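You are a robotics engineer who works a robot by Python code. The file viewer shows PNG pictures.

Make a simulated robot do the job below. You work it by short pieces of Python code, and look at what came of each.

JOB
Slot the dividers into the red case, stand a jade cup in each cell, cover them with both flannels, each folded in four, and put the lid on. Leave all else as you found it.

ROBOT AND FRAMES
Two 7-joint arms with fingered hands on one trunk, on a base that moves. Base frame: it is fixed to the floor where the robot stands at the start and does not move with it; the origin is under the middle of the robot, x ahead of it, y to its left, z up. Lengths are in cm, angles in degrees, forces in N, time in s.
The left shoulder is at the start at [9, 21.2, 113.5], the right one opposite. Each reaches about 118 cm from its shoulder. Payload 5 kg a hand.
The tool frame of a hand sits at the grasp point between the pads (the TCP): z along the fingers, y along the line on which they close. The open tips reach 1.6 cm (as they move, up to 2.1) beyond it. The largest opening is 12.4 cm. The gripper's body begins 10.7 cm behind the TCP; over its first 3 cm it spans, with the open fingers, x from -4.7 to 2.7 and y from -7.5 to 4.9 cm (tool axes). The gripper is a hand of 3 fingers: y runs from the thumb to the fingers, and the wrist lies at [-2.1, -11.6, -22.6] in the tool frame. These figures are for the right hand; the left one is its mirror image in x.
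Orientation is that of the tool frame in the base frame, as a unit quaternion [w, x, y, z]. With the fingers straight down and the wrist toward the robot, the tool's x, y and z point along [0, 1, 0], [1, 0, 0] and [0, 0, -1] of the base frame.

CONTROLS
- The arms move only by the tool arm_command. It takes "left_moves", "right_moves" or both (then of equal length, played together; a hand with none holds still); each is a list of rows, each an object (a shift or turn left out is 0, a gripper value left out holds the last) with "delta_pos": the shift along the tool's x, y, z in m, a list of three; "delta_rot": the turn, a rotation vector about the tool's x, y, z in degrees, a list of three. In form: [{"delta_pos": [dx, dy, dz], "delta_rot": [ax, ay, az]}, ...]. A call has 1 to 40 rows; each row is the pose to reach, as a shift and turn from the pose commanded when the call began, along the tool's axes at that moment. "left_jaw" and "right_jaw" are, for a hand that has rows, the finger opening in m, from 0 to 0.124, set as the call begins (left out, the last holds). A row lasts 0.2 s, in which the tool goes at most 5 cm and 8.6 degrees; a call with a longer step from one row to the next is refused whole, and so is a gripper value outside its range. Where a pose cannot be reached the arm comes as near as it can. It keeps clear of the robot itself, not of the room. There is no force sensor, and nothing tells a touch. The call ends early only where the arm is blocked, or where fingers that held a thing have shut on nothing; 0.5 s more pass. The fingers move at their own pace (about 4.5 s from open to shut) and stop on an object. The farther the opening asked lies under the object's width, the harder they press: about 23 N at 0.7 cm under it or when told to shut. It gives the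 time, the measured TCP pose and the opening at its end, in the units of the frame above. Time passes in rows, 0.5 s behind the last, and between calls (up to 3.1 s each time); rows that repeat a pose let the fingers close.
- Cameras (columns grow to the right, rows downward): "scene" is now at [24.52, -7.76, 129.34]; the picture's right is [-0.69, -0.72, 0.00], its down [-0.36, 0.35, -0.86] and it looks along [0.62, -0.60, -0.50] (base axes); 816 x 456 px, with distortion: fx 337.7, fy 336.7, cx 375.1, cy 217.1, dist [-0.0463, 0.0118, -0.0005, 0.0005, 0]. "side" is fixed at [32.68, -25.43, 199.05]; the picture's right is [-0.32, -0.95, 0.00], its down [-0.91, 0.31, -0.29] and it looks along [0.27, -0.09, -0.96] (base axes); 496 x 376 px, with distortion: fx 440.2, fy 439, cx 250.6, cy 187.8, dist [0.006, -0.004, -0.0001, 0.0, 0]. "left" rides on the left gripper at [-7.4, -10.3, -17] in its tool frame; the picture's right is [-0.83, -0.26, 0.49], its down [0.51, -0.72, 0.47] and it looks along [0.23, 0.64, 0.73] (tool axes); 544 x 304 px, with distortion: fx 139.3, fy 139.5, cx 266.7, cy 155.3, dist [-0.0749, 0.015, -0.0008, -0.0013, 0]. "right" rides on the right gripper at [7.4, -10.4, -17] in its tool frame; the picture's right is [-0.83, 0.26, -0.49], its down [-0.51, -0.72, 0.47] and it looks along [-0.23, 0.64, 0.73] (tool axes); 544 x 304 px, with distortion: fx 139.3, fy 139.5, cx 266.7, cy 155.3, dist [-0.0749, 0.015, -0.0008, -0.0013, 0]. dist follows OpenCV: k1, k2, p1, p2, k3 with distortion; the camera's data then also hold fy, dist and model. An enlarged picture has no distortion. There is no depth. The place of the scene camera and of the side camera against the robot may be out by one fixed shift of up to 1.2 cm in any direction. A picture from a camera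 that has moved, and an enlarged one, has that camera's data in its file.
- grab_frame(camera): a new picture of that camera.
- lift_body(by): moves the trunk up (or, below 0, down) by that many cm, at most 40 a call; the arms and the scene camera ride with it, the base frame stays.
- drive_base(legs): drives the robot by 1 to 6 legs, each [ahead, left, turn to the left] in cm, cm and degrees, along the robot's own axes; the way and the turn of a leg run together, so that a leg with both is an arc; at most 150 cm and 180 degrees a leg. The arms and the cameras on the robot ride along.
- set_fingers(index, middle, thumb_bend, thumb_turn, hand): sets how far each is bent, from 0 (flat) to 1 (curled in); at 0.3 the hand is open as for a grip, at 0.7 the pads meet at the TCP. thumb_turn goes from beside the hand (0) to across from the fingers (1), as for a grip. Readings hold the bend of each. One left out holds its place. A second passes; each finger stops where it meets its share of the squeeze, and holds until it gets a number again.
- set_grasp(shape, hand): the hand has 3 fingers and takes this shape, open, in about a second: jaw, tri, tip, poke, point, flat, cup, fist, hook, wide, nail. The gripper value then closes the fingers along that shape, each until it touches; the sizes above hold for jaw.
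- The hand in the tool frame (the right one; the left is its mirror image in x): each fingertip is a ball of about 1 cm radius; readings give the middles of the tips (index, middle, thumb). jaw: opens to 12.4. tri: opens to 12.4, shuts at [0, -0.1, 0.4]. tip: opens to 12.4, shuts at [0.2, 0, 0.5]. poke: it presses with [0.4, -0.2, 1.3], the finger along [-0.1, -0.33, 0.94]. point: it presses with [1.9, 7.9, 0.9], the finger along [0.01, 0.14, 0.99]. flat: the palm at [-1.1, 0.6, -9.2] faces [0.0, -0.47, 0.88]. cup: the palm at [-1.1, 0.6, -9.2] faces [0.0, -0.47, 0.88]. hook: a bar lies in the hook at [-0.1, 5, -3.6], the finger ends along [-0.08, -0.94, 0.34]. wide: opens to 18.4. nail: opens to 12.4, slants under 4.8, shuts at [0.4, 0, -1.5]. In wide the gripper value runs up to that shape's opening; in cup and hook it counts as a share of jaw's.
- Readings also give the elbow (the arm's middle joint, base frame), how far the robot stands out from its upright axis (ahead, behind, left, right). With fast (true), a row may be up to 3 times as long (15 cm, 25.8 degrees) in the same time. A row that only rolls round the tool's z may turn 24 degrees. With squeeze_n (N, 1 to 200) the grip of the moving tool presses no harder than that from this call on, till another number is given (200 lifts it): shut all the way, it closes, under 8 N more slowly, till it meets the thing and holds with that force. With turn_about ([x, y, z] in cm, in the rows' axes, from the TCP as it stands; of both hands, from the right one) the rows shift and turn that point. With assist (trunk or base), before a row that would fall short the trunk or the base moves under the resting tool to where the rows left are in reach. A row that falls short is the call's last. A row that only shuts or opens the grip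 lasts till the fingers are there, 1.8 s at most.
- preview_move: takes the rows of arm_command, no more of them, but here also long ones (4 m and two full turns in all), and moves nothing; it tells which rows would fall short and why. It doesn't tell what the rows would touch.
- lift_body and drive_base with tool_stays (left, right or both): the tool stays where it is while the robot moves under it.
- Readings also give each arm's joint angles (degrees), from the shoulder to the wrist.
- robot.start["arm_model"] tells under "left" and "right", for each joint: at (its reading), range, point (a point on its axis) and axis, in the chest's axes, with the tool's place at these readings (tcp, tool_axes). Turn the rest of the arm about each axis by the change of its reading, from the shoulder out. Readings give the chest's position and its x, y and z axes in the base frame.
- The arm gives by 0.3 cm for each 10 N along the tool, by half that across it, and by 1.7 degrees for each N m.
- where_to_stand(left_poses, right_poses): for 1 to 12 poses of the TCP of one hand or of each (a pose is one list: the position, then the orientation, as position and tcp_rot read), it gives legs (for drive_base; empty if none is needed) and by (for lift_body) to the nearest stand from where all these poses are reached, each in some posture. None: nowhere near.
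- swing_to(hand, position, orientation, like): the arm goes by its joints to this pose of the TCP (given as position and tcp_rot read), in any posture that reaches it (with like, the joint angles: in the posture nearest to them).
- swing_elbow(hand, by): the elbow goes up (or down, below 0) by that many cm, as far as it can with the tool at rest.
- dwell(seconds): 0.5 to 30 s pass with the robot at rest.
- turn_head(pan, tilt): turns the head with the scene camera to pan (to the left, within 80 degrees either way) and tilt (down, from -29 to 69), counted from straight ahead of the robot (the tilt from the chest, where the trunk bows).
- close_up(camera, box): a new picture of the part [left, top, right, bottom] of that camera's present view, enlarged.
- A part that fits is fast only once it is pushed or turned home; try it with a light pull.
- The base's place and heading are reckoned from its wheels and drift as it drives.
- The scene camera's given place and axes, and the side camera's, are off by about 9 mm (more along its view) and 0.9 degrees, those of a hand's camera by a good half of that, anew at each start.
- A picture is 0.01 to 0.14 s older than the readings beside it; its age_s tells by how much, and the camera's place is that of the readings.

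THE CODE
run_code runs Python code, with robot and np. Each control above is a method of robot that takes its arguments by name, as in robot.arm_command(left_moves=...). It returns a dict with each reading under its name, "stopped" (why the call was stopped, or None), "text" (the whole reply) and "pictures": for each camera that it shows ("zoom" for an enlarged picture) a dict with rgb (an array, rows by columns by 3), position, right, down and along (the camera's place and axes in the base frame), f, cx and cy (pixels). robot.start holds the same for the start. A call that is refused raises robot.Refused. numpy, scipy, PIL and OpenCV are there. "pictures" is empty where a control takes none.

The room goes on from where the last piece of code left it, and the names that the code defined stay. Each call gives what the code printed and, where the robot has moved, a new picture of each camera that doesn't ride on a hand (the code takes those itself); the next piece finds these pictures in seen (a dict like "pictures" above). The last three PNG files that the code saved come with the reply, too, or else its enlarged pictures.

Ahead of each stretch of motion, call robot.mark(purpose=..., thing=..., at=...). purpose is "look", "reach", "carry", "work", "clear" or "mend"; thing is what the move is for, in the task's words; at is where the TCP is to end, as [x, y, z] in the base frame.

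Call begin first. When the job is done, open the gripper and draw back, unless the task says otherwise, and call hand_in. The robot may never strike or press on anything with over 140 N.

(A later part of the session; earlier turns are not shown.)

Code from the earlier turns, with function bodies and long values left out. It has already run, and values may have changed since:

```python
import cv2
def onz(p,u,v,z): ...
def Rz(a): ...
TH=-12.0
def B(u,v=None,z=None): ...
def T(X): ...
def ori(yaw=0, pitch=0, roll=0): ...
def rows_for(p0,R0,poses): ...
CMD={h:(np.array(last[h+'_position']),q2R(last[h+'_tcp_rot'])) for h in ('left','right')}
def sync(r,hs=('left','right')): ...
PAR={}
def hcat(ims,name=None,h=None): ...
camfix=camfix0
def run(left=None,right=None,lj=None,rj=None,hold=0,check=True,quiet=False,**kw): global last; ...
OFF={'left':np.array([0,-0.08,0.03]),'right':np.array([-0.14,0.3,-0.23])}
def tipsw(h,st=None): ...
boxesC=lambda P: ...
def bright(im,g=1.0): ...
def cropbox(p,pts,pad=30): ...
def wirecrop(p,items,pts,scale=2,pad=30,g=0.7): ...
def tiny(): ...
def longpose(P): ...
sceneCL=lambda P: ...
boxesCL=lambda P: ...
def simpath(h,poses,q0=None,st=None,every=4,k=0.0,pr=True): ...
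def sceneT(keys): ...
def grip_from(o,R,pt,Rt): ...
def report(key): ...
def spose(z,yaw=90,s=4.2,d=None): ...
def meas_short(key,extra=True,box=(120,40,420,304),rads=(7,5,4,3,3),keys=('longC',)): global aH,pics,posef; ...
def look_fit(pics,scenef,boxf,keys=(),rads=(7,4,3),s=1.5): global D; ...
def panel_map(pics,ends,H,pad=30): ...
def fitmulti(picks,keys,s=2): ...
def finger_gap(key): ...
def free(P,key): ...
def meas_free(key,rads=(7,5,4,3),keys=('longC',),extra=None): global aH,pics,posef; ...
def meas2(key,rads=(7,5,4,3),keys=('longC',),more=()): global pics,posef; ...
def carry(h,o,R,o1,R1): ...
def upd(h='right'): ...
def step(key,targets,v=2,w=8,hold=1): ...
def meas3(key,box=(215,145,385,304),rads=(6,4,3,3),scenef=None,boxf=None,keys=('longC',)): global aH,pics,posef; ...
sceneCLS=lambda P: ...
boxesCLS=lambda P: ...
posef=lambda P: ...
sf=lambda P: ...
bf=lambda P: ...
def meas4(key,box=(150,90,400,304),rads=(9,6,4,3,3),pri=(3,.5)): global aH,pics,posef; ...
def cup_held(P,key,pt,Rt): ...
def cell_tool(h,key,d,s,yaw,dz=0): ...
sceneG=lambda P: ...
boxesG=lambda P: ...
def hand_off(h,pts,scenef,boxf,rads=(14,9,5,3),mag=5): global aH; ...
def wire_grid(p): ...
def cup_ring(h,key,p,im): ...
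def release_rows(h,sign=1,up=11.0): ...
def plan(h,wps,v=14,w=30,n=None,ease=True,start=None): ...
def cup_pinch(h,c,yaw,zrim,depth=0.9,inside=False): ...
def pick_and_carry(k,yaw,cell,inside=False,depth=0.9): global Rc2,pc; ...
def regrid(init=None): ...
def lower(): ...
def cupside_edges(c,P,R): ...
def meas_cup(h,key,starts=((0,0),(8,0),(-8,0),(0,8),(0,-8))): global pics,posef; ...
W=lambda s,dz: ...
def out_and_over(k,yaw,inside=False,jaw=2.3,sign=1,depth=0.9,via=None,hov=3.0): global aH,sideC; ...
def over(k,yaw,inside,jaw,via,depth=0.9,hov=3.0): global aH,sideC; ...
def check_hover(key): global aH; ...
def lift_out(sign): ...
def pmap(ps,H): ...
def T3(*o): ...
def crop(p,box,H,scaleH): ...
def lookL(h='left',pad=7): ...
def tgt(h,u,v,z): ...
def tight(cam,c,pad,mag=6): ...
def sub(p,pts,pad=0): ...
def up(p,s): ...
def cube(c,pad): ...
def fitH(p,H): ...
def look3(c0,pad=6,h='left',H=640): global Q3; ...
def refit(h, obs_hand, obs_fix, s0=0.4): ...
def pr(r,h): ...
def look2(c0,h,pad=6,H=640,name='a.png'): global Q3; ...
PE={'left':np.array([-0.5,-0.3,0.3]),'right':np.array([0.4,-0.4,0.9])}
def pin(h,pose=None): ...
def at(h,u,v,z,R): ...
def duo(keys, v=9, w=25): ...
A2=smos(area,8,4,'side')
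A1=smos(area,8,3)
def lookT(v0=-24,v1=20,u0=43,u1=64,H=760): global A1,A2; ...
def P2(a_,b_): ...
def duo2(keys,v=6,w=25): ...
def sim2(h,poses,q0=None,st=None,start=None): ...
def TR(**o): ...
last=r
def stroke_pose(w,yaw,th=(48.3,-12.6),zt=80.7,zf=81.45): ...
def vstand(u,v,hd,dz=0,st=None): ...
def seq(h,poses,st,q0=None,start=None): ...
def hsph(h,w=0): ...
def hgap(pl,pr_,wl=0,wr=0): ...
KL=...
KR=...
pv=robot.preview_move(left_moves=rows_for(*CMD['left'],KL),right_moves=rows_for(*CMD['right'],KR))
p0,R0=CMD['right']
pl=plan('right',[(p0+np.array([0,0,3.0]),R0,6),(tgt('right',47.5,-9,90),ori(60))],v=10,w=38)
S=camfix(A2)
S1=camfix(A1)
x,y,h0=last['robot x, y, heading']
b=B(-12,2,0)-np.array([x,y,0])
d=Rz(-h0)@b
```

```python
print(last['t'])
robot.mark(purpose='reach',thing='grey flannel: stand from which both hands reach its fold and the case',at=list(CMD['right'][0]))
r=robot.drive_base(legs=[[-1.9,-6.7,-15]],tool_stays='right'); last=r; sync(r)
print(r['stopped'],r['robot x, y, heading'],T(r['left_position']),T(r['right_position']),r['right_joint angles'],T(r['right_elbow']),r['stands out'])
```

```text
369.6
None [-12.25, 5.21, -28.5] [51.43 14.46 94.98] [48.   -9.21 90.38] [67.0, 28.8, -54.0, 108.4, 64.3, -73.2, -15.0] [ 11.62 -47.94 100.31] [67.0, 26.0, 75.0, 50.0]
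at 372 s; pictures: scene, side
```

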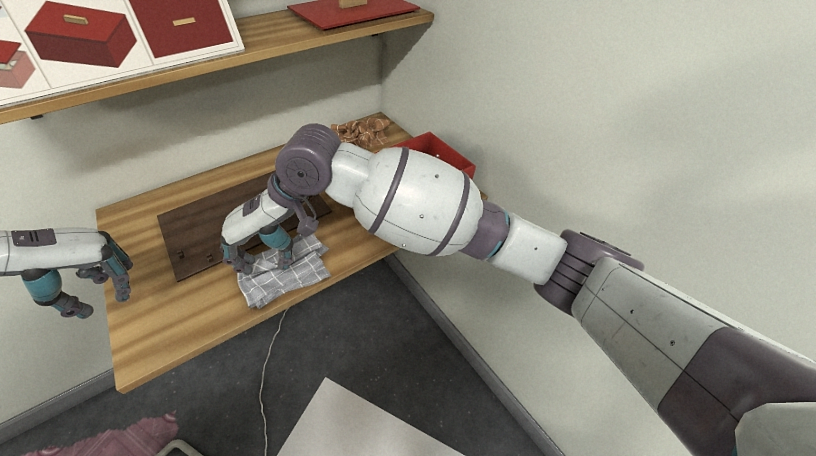

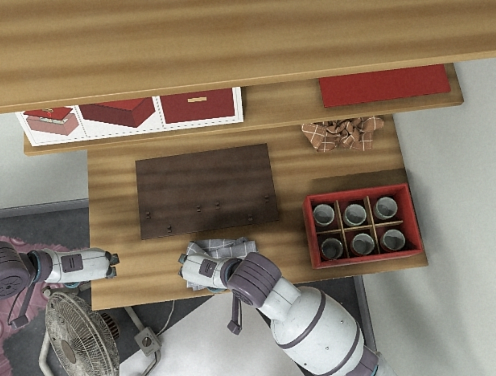

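```python
A1o,A2o=A1,A2
lookT(-28,6,42,64)
g0=cv2.cvtColor(A2o['rgb'],cv2.COLOR_RGB2GRAY).astype(np.float32); g1=cv2.cvtColor(A2['rgb'],cv2.COLOR_RGB2GRAY).astype(np.float32)
print(g0.shape,g1.shape,A2o['cx'],A2['cx'],A2o['f'],A2['f'])
def tm(box):
    t=g0[box[1]:box[3],box[0]:box[2]]; res=cv2.matchTemplate(g1,t,cv2.TM_CCOEFF_NORMED); _,mv,_,ml=cv2.minMaxLoc(res); return ml[0]-box[0],ml[1]-box[1],round(mv,2)
print('plate',tm((590,550,790,750)),'knuckle',tm((400,500,480,600)),'peg',tm((230,180,330,290)),'cloth',tm((660,340,900,470)))
print(PAR['standE'],PAR['standC'])
```

```text
(1125, 1500) (1125, 1500) 1126.8437499999998 1126.8437499999998 4564.583333333333 4564.583333333333
plate (-8, 3, 1.0) knuckle (-7, 2, 0.96) peg (0, 0, 0.98) cloth (0, 0, 0.99)
[ 0.01 -0.07 -0.05] [ 0.13 -0.04 -0.1 ]
at 372 s; pictures: a.png, b.png
```

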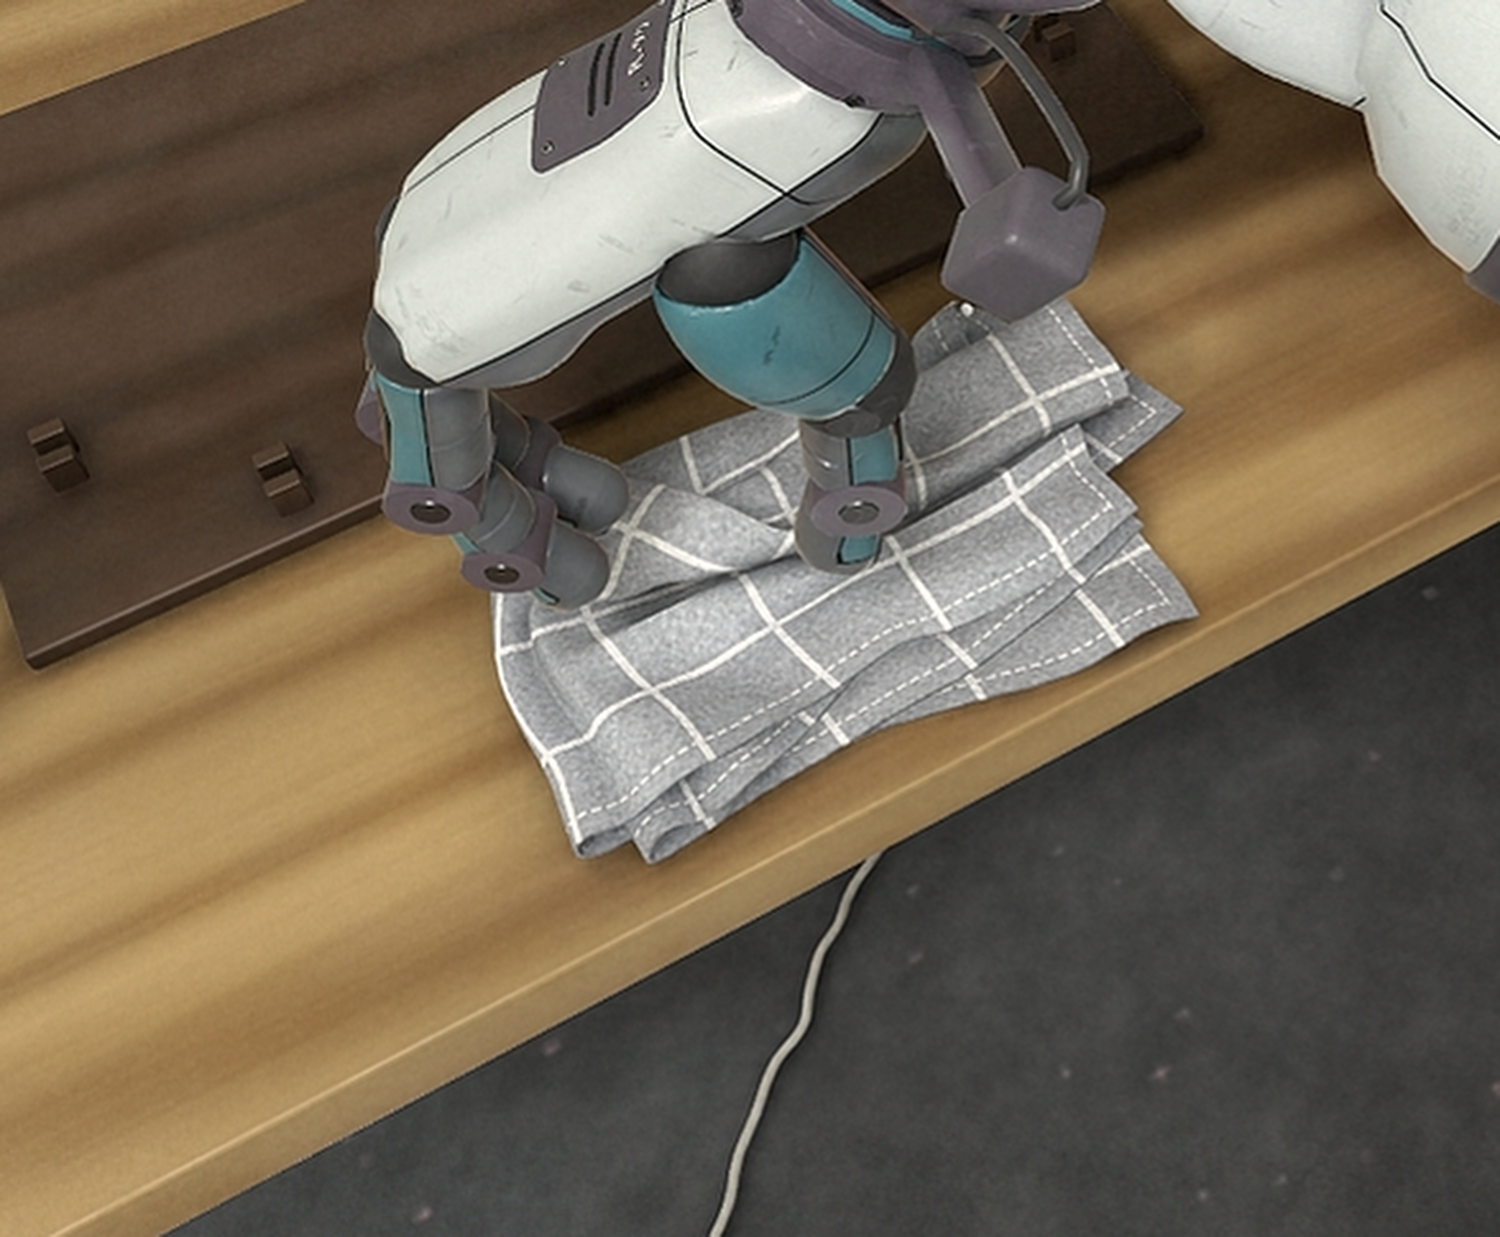

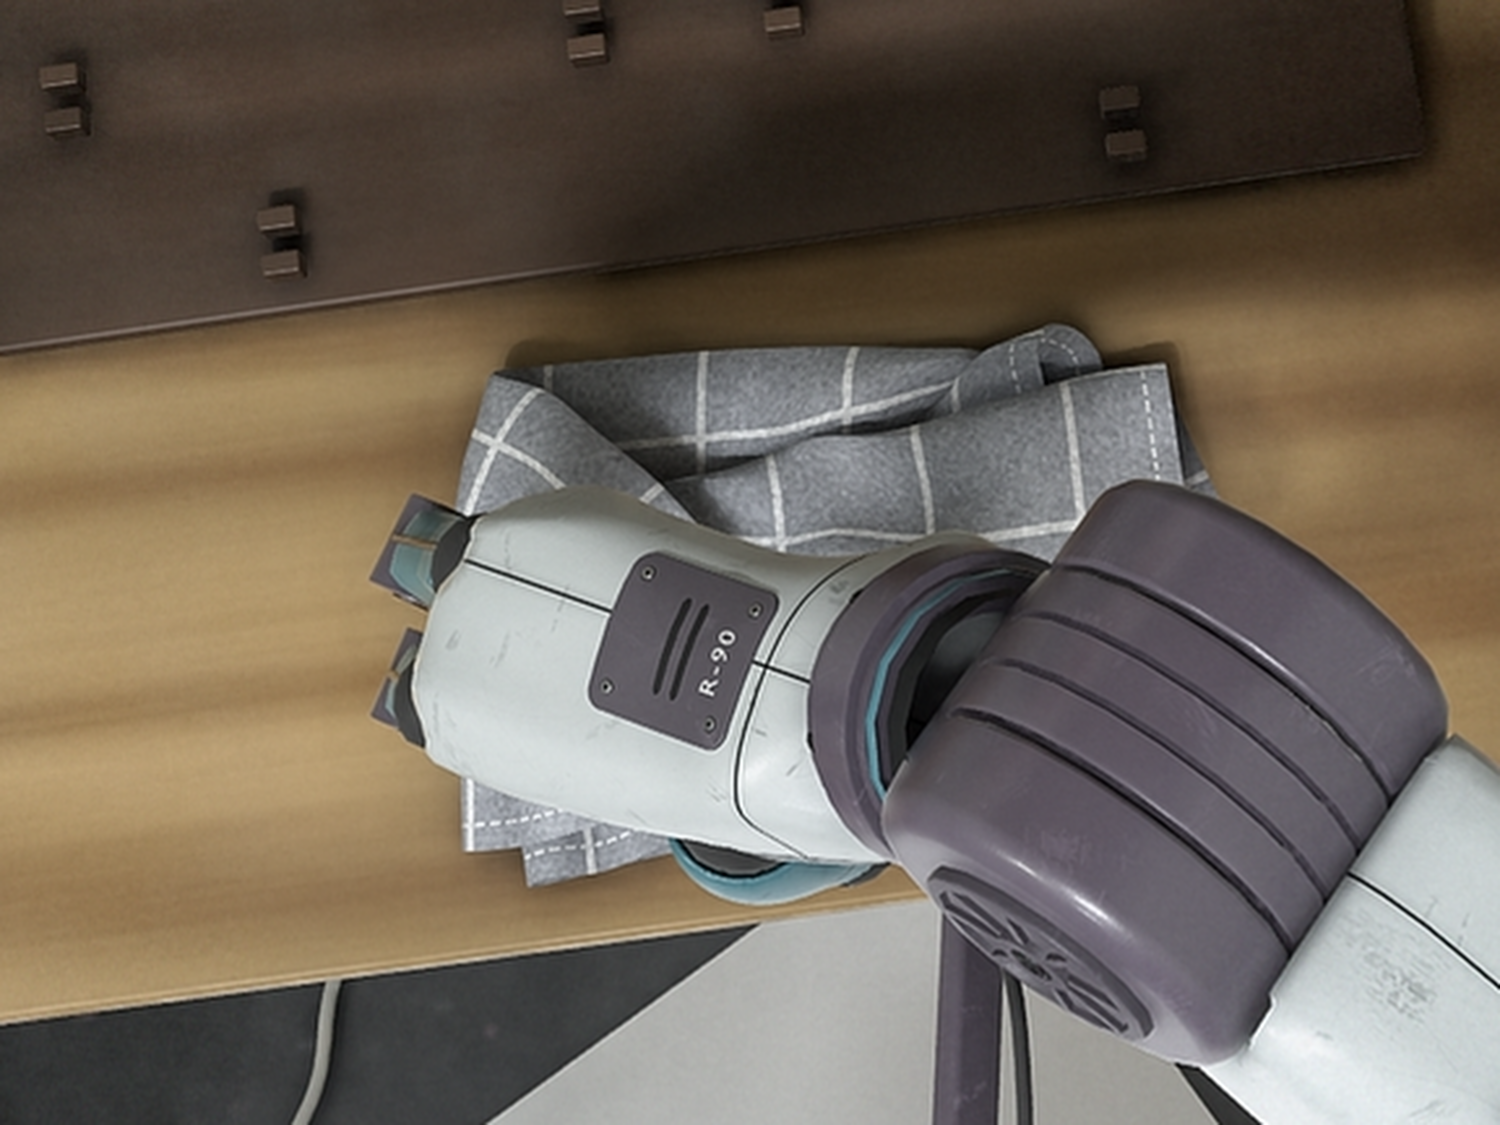

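```python
S1=camfix(A1)
for nm,px,X in [('bot R',(1198,616),(44.63,-20.55,80.56)),('inner',(652,862),(45.63,-4.52,80.79)),('top',(578,845),(46.65,-3.09,81.58)),('pt',(1184,410),(51.5,-23.6,81.0)),('trayFR',(1202,128),(61.47,-29.76,81.28))]:
    print(nm,(T(onz(S1,*px,X[2]))-X).round(2))
OFF['right']=OFF['right']+B(-0.03,0.15,0); OFF['left']=OFF['left']+B(-0.03,0.15,0)
S=camfix(A2)
print('hump',P2((655,490),(662,488)))
print(last['left_bend'],last['left_opening'],T(CMD['left'][1][:,1]))
seq('left',KL[:2]+[(B(59,-22,102),ori(-85,10)),(B(61,-40,109),ori(-80,20)),(B(61,-57.5,108),ori(-70,30)),(B(61,-57.5,103.5),ori(-70,30)),(B(61,-50,95.5),ori(-75,20)),(B(61,-42,88.7),ori(-85,8))],last); seq('right',KR,last)
```

```text
bot R [-0.06  0.09 -0.  ]
inner [-0.1   0.05 -0.  ]
top [-0.08  0.07 -0.  ]
pt [-0.38  0.09 -0.  ]
trayFR [-0.24  0.18 -0.  ]
hump (array([54.83, -8.87, 83.62]), 0.2)
[0.69, 0.93, 0.53, 1.0] 3.8 [ 0.17 -0.98 -0.  ]
left [57. -5. 88.] q [ 76  45 -62  98  86 -62 -35] minm 28 e 0.0 0 elb [ 36.  44. 110.] fa [ 46.  33. 109.] wr [ 60.   6. 111.]
left [57. -5. 83.] q [ 73  44 -64  95  84 -58 -38] minm 47 e 0.0 0 elb [ 35.  43. 107.] fa [ 45.  32. 106.] wr [ 60.   6. 105.]
left [ 59. -22. 102.] q [ 85  32 -60  95  81 -60 -17] minm 48 e 0.0 0 elb [ 42.  33. 112.] fa [ 50.  21. 114.] wr [ 60.  -7. 122.]
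left [ 61. -40. 109.] q [ 90  15 -60  81  72 -52 -10] minm 38 e 0.0 0 elb [ 44.  18. 114.] fa [ 51.   6. 117.] wr [ 60. -21. 126.]
left [ 61. -57. 108.] q [ 90  -3 -62  64  52 -37   4] minm 20 e 0.0 0 elb [ 40.   4. 113.] fa [ 47.  -9. 114.] wr [ 56. -37. 122.]
left [ 61. -57. 103.] q [ 87  -3 -63  62  52 -34   3] minm 20 e 0.0 0 elb [ 39.   4. 111.] fa [ 46.  -9. 112.] wr [ 56. -37. 117.]
left [ 61. -50.  95.] q [ 86   4 -66  65  63 -40  -8] minm 21 e 0.0 0 elb [ 40.   9. 109.] fa [ 48.  -4. 109.] wr [ 58. -31. 113.]
left [ 61. -42.  89.] q [ 85   7 -68  63  76 -51 -25] minm 27 e 0.0 0 elb [ 41.  12. 109.] fa [ 50.   0. 108.] wr [ 62. -27. 109.]
right [48. -4. 88.] q [ 69  23 -58 102  71 -74 -29] minm 36 e 0.0 0 elb [ 15. -44. 100.] fa [ 27. -36. 102.] wr [ 47. -16. 111.]
right [48. -4. 82.] q [ 67  23 -60  97  72 -72 -39] minm 41 e 0.0 0 elb [ 14. -43.  98.] fa [ 26. -36.  99.] wr [ 48. -16. 105.]
right [ 50. -22. 102.] q [ 70  39 -43 112  70 -74  -7] minm 32 e 0.0 0 elb [  8. -55. 106.] fa [ 20. -50. 111.] wr [ 42. -33. 123.]
right [ 52. -40. 109.] q [ 65  52 -31 115  56 -67  17] minm 29 e 0.0 0 elb [ -1. -61. 109.] fa [ 12. -58. 114.] wr [ 36. -45. 128.]
right [ 52. -57. 108.] q [ 61  57 -26 107  45 -68  30] minm 29 e 0.0 0 elb [ -5. -62. 110.] fa [  8. -62. 115.] wr [ 35. -55. 127.]
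right [ 52. -57. 103.] q [ 57  57 -26 107  42 -64  30] minm 37 e 0.0 0 elb [ -7. -62. 109.] fa [  8. -62. 112.] wr [ 35. -55. 122.]
right [ 52. -50.  95.] q [ 58  55 -33 100  67 -55  -4] minm 37 e 0.0 0 elb [ -6. -61. 108.] fa [  9. -62. 109.] wr [ 38. -56. 116.]
right [ 52. -42.  89.] q [ 65  47 -42  91  80 -68 -35] minm 44 e 0.0 0 elb [  2. -58. 106.] fa [ 16. -58. 106.] wr [ 45. -52. 111.]
at 372 s; pictures: none, as the robot has not moved
```

```python
robot.mark(purpose='reach',thing='grey flannel: both ends of its fold',at=list(tgt('right',48.5,-5.0,81.9)))
r=robot.set_grasp(shape='jaw',hand='left'); last=r
Rr=ori(85,-5)
pr_=plan('right',[(tgt('right',48.5,-5.2,85.5),Rr),(tgt('right',48.5,-5.0,81.9),Rr,3)],v=7,w=30)
pl_=plan('left',[(tgt('left',59,1,90),ori(-105))],v=8,w=30,n=len(pr_))
print(min(hgap(a,b,8,5) for a,b in zip(pl_,pr_)),len(pr_))
r=run(left=pl_,right=pr_,lj=4.4,rj=4.8)
print([T(x) for x in tipsw('right')])
look3(B(51,-6,82),8,'right')
```

```text
(np.float64(1.1), (6, 2)) 13
t 376.7 None
left T [59.31  1.01 89.95] err [-0.03 -0.04 -0.01] 0.3 open 4.22 q [ 77  48 -60  93  97 -70 -55] elb [ 36.  45. 111.]
  tips [[-0.85, 3.26, 0.43], [1.49, 3.17, 0.46], [-0.01, -3.32, 0.46]] [0.55, 0.56, 0.57, 1.0]
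right T [48.97 -5.38 82.63] err [0.02 0.04 0.43] 0.7 open 4.69 q [ 70  21 -61  94  73 -77 -43] elb [ 16. -43. 100.]
  tips [[0.81, 3.24, 0.54], [-1.64, 3.3, 0.56], [0.03, -3.53, 0.31]] [0.56, 0.55, 0.54, 1.0]
[array([48.  , -1.71, 81.55]), array([50.44, -1.86, 81.52]), array([48.18, -8.48, 82.29])]
at 377 s; pictures: scene, side, a.png, b.png
```

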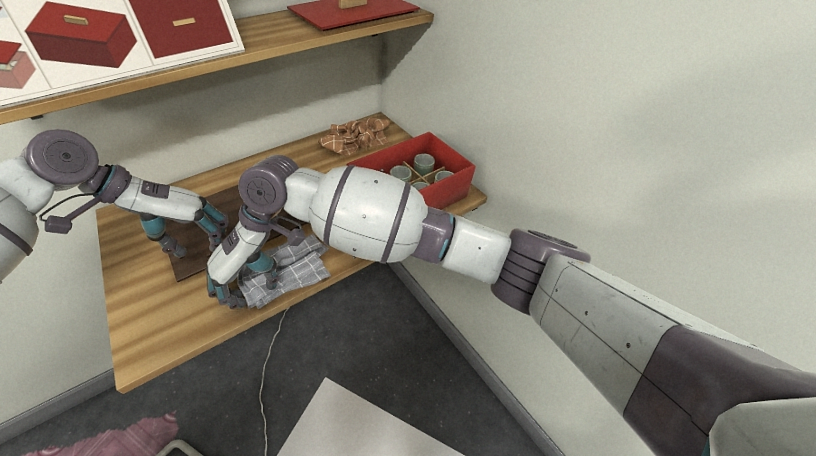

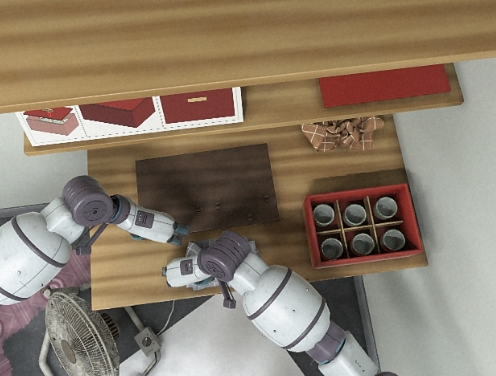

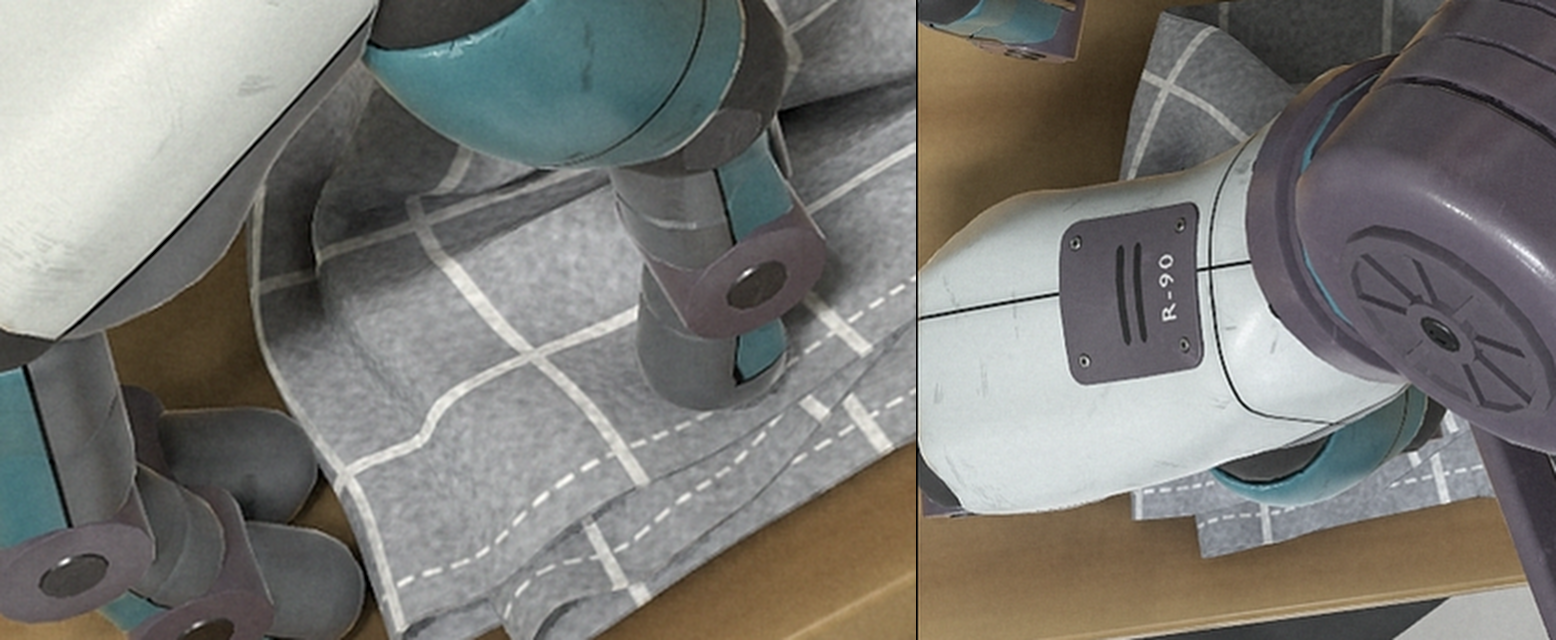

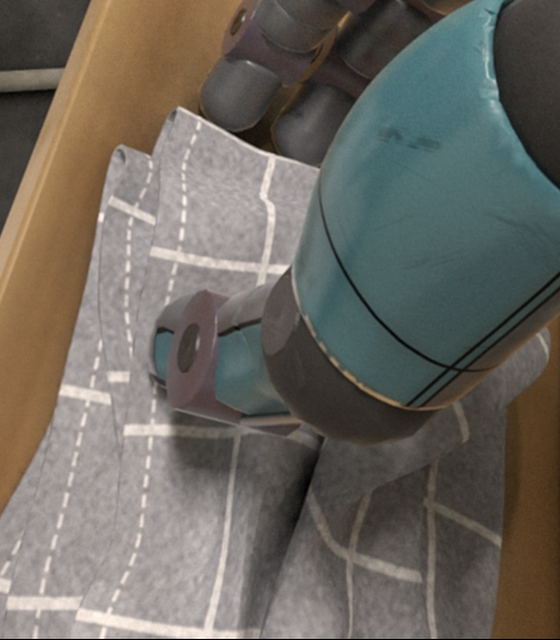

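```python
robot.mark(purpose='reach',thing='grey flannel: pinch the near end of its fold',at=list(CMD['right'][0]))
r=robot.set_fingers(index=.66,middle=.66,thumb_bend=.66,hand='right'); last=r; pr(r,'right')
r=robot.set_fingers(index=.76,middle=.76,thumb_bend=.73,hand='right'); last=r; pr(r,'right')
look3(B(51,-6,82),8,'right')
```

```text
378.0 [48.94 -5.17 82.7 ] 2.72 [0.6, 0.66, 0.65, 1.0] [[0.97, 2.49, 0.71], [-1.56, 1.43, 0.69], [0.19, -1.73, 0.37]]
379.4 [48.9  -5.32 82.57] 0.62 [0.72, 0.74, 0.7, 1.0] [[0.93, 0.83, 0.16], [-1.52, 0.03, -0.54], [0.31, -1.28, 0.39]]
at 380 s; pictures: scene, side, a.png, b.png
```

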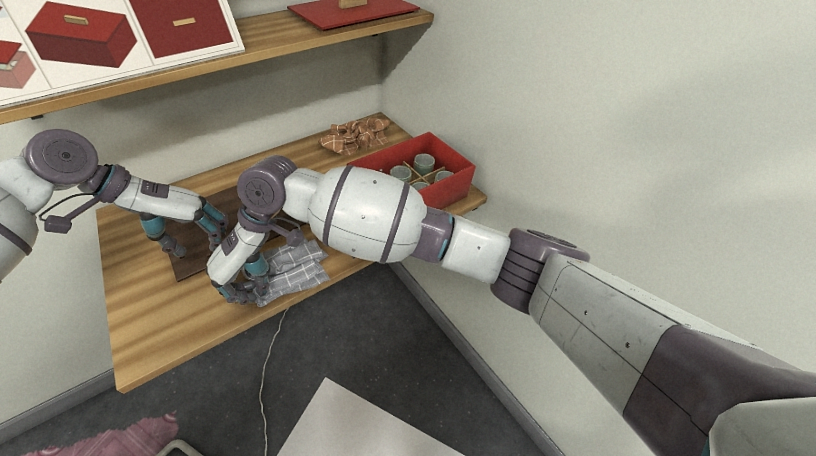

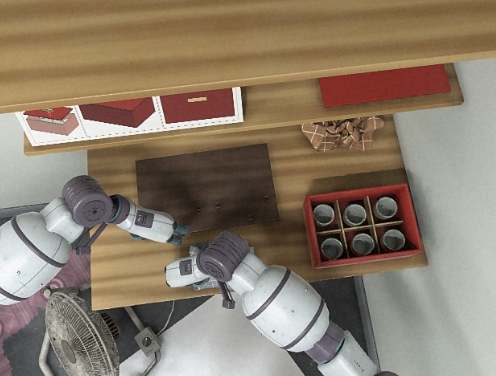

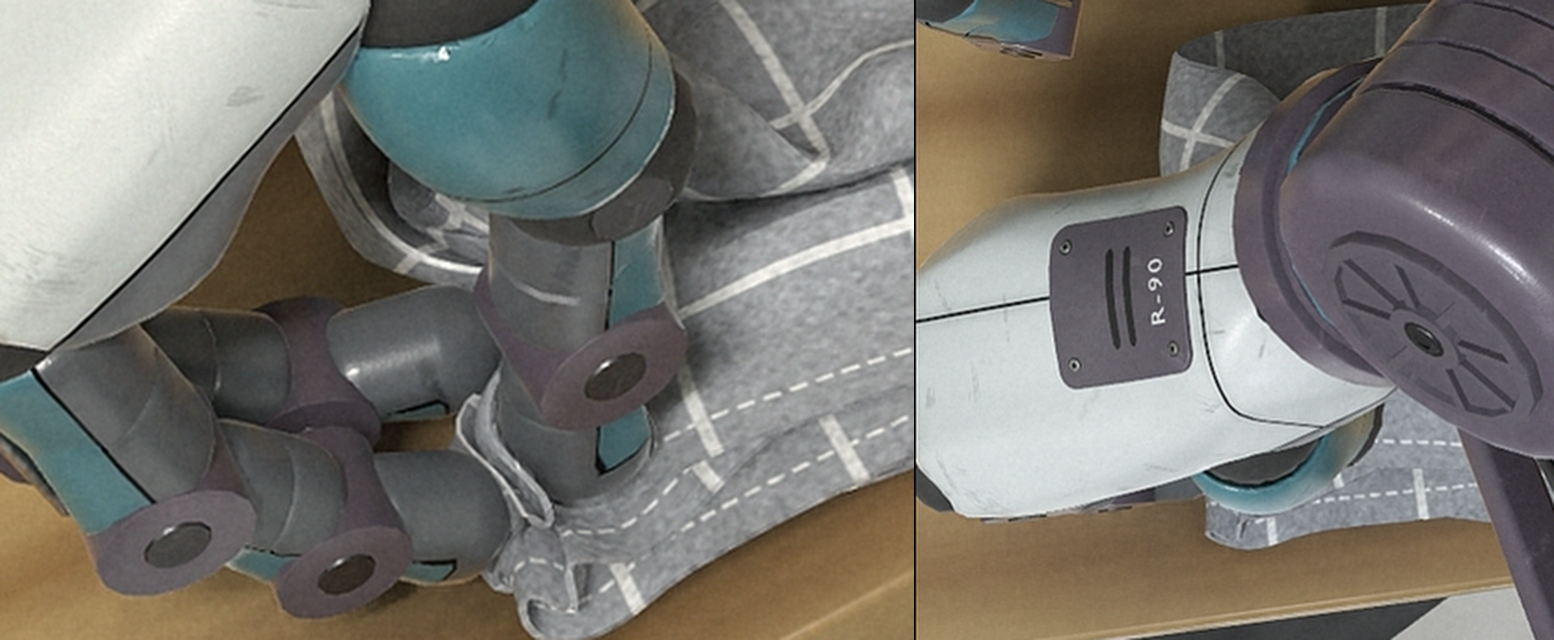

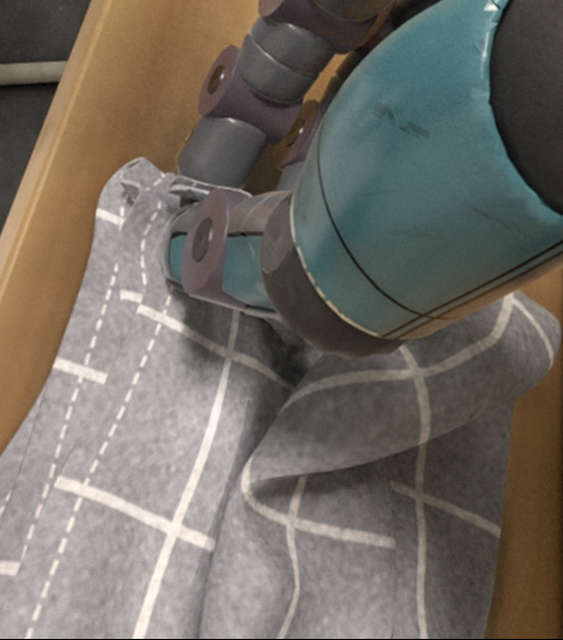

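```python
c0=B(55,-6,82.5)
Q3=[fitH(tight('side',c0,6),700),fitH(tight('left',c0,7),700),fitH(tight('right',c0,6),700)]
hcat([Q3[0]['rgb'],Q3[1]['rgb']],'a.png');hcat([Q3[2]['rgb']],'b.png');print([q['rgb'].shape for q in Q3])
```

```text
[(700, 706, 3), (700, 643, 3), (700, 587, 3)]
at 380 s; pictures: a.png, b.png
```

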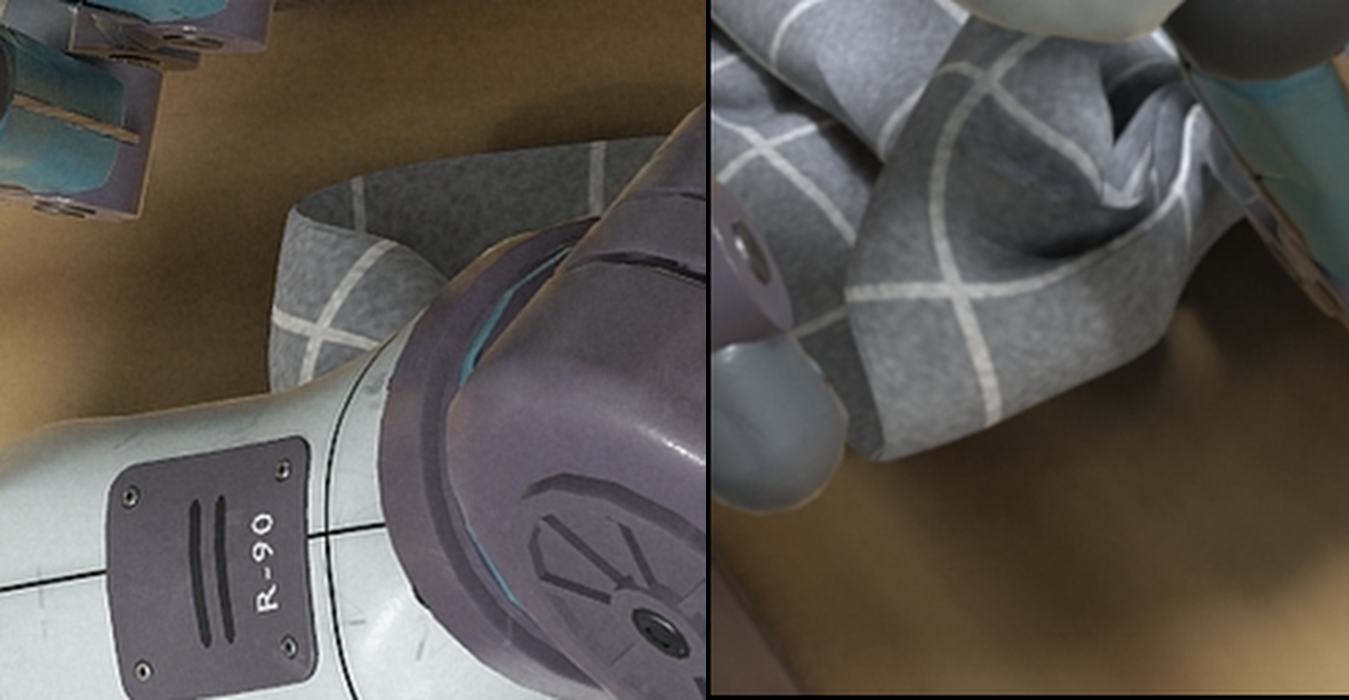

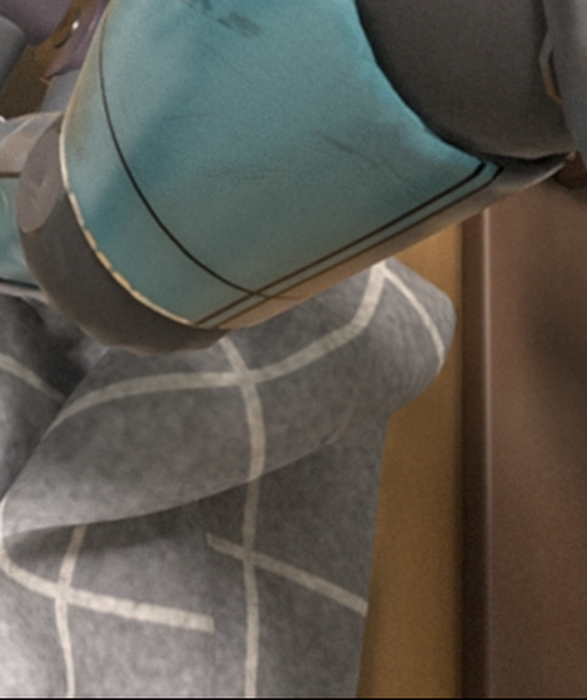

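```python
ox=711
print('mid end',TR(s=(388,243),l=(848-ox,296)))
print('mid cross',TR(s=(318,335),l=(957-ox,291),r=(383,268)))
print('bottom corner',TR(s=(290,210),l=(880-ox,458)))
print('next cross',TR(l=(985-ox,76),r=(246,378)))
print('mid end r',TR(s=(388,243),r=(445,368)))
for d in [(56.2,-5.6,-105,0),(56.2,-5.6,-95,0),(56.0,-5.6,-110,0)]:
    for Rr_,pos in [(ori(85,-5),(48.5,-5,82.4)),(ori(85,-5,-15),(48.5,-5,82.8)),(ori(85,-5,15),(48.5,-5,82.8)),(ori(70,0,-15),(47.5,-5,83))]:
        print(d,hgap((B(d[0],d[1],82.8),ori(d[2],d[3])),(B(*pos),Rr_),4.4,0),T(Rr_[:,2]))
```

```text
mid end (array([56.2, -6.9, 84.8]), [0.1, 0.1])
mid cross (array([54.9, -5.6, 84.7]), [0.1, 0.07, 0.05])
bottom corner (array([57.3, -5.2, 83.4]), [0.06, 0.06])
next cross (array([52.3, -8.2, 84.9]), [0.02, 0.02])
mid end r (array([56.3, -6.8, 84.7]), [0.09, 0.09])
(56.2, -5.6, -105, 0) (np.float64(-0.0), (2, 3)) [-0.01 -0.09 -1.  ]
(56.2, -5.6, -105, 0) (np.float64(3.5), (2, 3)) [ 0.25 -0.11 -0.96]
(56.2, -5.6, -105, 0) (np.float64(-3.3), (2, 3)) [-0.27 -0.06 -0.96]
(56.2, -5.6, -105, 0) (np.float64(4.0), (2, 2)) [ 0.24 -0.09 -0.97]
(56.2, -5.6, -95, 0) (np.float64(0.2), (2, 3)) [-0.01 -0.09 -1.  ]
(56.2, -5.6, -95, 0) (np.float64(3.7), (3, 2)) [ 0.25 -0.11 -0.96]
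(56.2, -5.6, -95, 0) (np.float64(-3.1), (2, 3)) [-0.27 -0.06 -0.96]
(56.2, -5.6, -95, 0) (np.float64(4.2), (3, 2)) [ 0.24 -0.09 -0.97]
(56.0, -5.6, -110, 0) (np.float64(-0.3), (2, 3)) [-0.01 -0.09 -1.  ]
(56.0, -5.6, -110, 0) (np.float64(3.2), (2, 3)) [ 0.25 -0.11 -0.96]
(56.0, -5.6, -110, 0) (np.float64(-3.6), (2, 3)) [-0.27 -0.06 -0.96]
(56.0, -5.6, -110, 0) (np.float64(3.7), (2, 2)) [ 0.24 -0.09 -0.97]
at 380 s; pictures: none, as the robot has not moved
```

```python
Rl=ori(-120); Rr=ori(82,-3,-22)
pL=tgt('left',55.1,-5.8,83.55); pR=tgt('right',48.2,-5.0,83.2)
print(hgap((pL,Rl),(pR,Rr),4.6,0))
pr_=plan('right',[(pR,Rr)],v=5,w=25)
pl_=plan('left',[(tgt('left',56.2,-5.0,88.3),Rl,5),(tgt('left',55.2,-5.7,86.5),Rl,4),(pL,Rl,4)],w=20)
n=max(len(pl_),len(pr_)); prr=pr_+[pr_[-1]]*(n-len(pr_))
print([float(hgap(a,b,4.6,0)[0]) for a,b in zip(pl_,prr)])
robot.mark(purpose='reach',thing='grey flannel: far end of its fold',at=list(pL))
r=run(left=pl_,right=pr_,lj=4.7)
Q3=[fitH(tight('scene',c0,6),640),fitH(tight('left',c0,6),640),fitH(tight('right',c0,6),640)]
hcat([q['rgb'] for q in Q3],'a.png')
```

```text
(np.float64(2.2), (8, 9))
[2.6, 2.9, 3.4, 4.0, 4.6, 4.9, 4.5, 4.1, 3.7, 3.2, 2.8, 2.5, 2.2, 2.2, 2.2, 2.2]
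t 382.9 None
left T [55.42 -5.83 83.55] err [-0.01 -0.09  0.04] 0.1 open 4.49 q [ 75  40 -64  88  96 -74 -66] elb [ 37.  39. 107.]
  tips [[-0.8, 3.29, 0.42], [1.45, 3.28, 0.51], [0.05, -3.42, 0.34]] [0.55, 0.55, 0.56, 1.0]
right T [48.64 -5.52 83.48] err [-0.01 -0.1  -0.02] 0.1 open 0.6 q [ 64  27 -62 109  53 -64 -40] elb [ 11. -46.  98.]
  tips [[0.84, 0.6, 0.02], [-1.49, -0.27, -0.74], [0.26, -1.43, 0.44]] [0.72, 0.75, 0.7, 1.0]
at 383 s; pictures: scene, side
```

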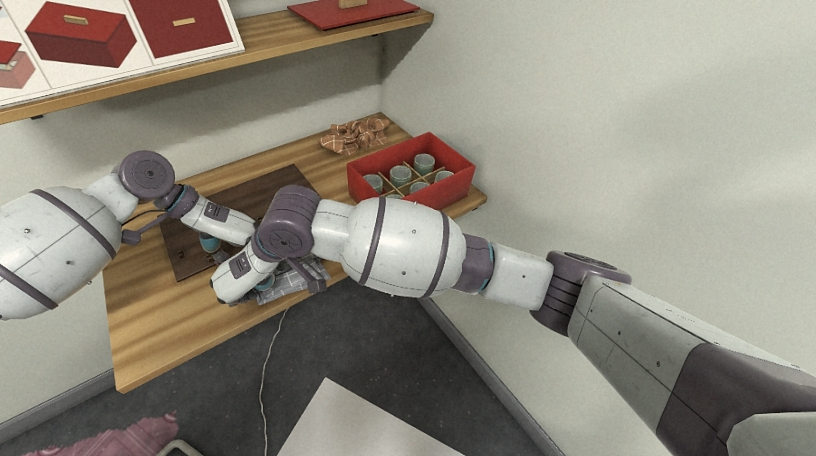

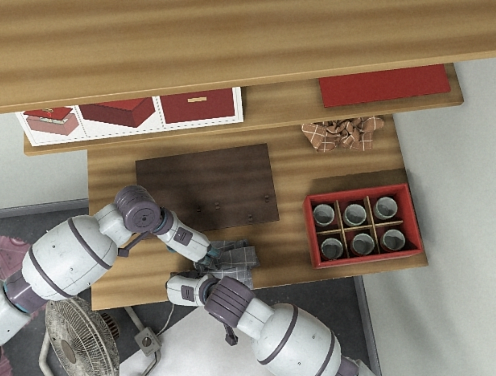

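```python
Q3=[fitH(tight('side',c0,6),700),fitH(tight('left',c0,6),700),fitH(tight('right',c0,6),700)]
hcat([Q3[1]['rgb'],Q3[2]['rgb']],'a.png');hcat([Q3[0]['rgb']],'b.png');print([q['rgb'].shape for q in Q3]);print([T(x) for x in tipsw('left')])
```

```text
[(700, 706, 3), (700, 604, 3), (700, 593, 3)]
[array([52.76, -8.34, 83.17]), array([54.71, -9.45, 83.08]), array([56.84, -2.95, 83.25])]
at 383 s; pictures: a.png, b.png
```

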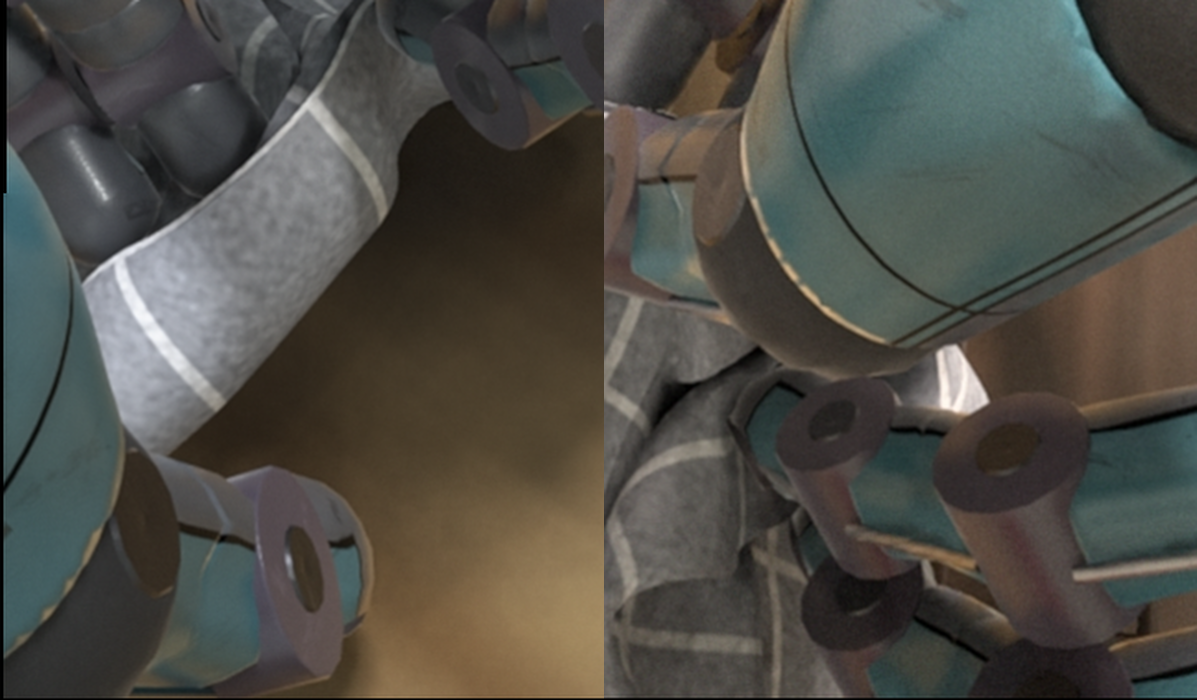

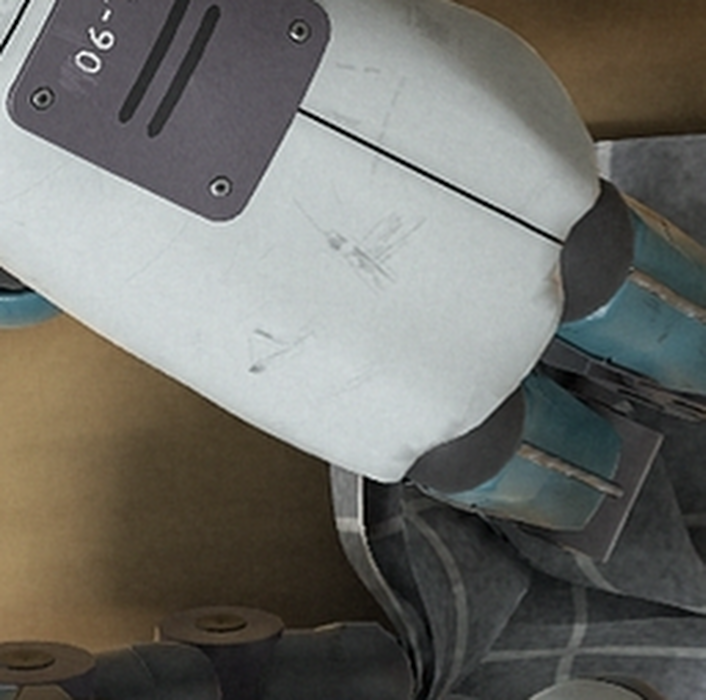

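```python
r=robot.set_fingers(index=.76,middle=.72,thumb_bend=.73,hand='left'); last=r; pr(r,'left')
Q3=[fitH(tight('side',c0,6),700),fitH(tight('left',c0,6),700),fitH(tight('right',c0,6),700)]
hcat([Q3[1]['rgb'],Q3[2]['rgb']],'a.png')
```

```text
384.3 [55.4  -5.84 83.57] 0.7 [0.72, 0.71, 0.68, 1.0] [[-0.99, 0.83, -0.06], [1.65, 0.76, 0.23], [-0.3, -1.22, 0.29]]
at 385 s; pictures: scene, side, a.png
```

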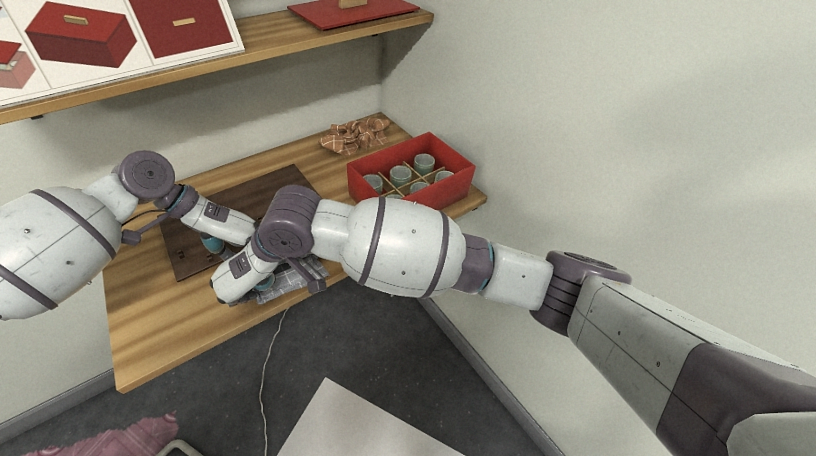

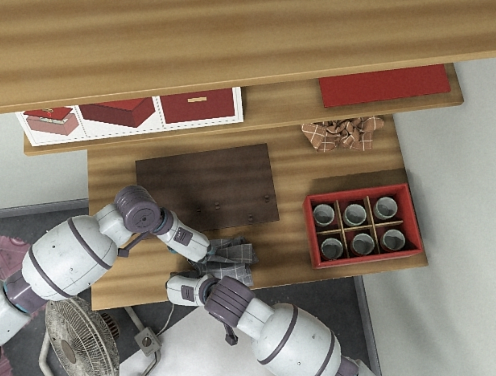

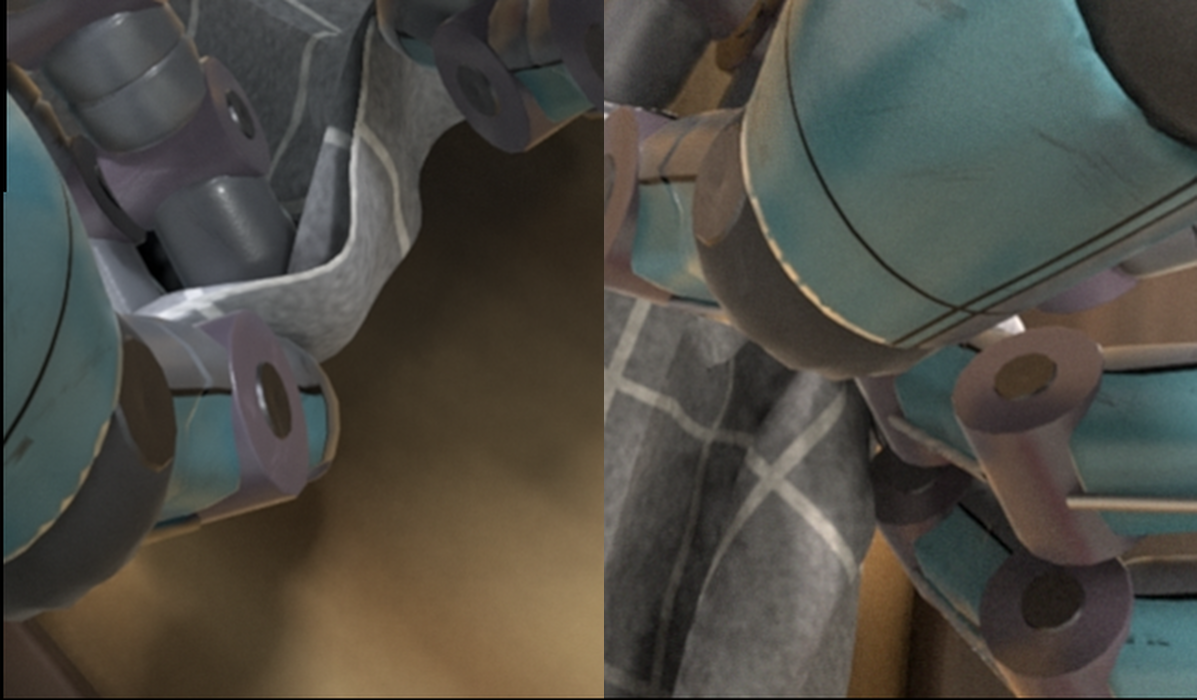

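```python
PE['left']=np.array([0,-0.2,0.2]); PE['right']=np.array([0,-0.4,0.2])
print(pin('left'),pin('right'))
keys=[((57.0,-7.5,88),(49.0,-7.5,88),ori(-108),ori(78,0,-18)),((59.6,-20,104),(51.4,-20,104),ori(-95,8),ori(50,5,-12),9)]
pl_,pr_=duo2(keys,v=6)
print(len(pl_),[float(hgap(a,b)[0]) for a,b in zip(pl_,pr_)])
simpath('right',pr_,every=8)
robot.mark(purpose='carry',thing='grey flannel: lift it by its fold',at=list(pr_[-1][0]))
r=run(left=pl_,right=pr_,hold=1)
c0=B(55.5,-20,95)
Q3=[fitH(tight('scene',c0,13),800),fitH(tight('left',c0,12),800),fitH(tight('right',c0,12),800)]
hcat([Q3[0]['rgb']],'a.png');hcat([Q3[1]['rgb'],Q3[2]['rgb']],'b.png')
```

```text
[55.2  -5.63 83.35] [48.22 -5.42 83.04]
19 [1.9, 2.1, 2.3, 2.6, 2.8, 2.9, 2.9, 2.9, 2.9, 2.9, 2.9, 2.8, 2.8, 2.6, 2.5, 2.3, 2.2, 2.1, 2.1]
   7 [50. -9. 91.] [ 67  29 -56 111  59 -68 -32] m 33 e 0.0 elb [ 11. -48. 100.] wr [ 42. -19. 113.]
   15 [ 52. -18. 102.] [ 71  34 -46 115  60 -75 -14] m 29 e 0.0 elb [ 11. -52. 104.] wr [ 42. -27. 124.]
   18 [ 52. -20. 105.] [ 72  36 -44 115  61 -76 -11] m 29 e 0.0 elb [ 11. -53. 106.] wr [ 41. -29. 126.]
t 389.0 None
left T [ 59.8  -20.28 104.24] err [-0.11 -0.16  0.05] 0.2 open 0.62 q [ 88  31 -59  90  90 -67 -31] elb [ 43.  32. 113.]
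  tips [[-0.75, 0.64, -0.12], [1.64, 0.58, 0.17], [-0.21, -1.37, 0.44]] [0.73, 0.72, 0.69, 1.0]
right T [ 52.07 -20.15 104.56] err [ 0.01 -0.04  0.03] 0.3 open 0.61 q [ 73  36 -44 114  62 -76 -11] elb [ 11. -53. 106.]
  tips [[0.84, 0.6, 0.02], [-1.52, 0.13, -0.54], [0.26, -1.43, 0.44]] [0.72, 0.74, 0.7, 1.0]
at 390 s; pictures: scene, side, a.png, b.png
```

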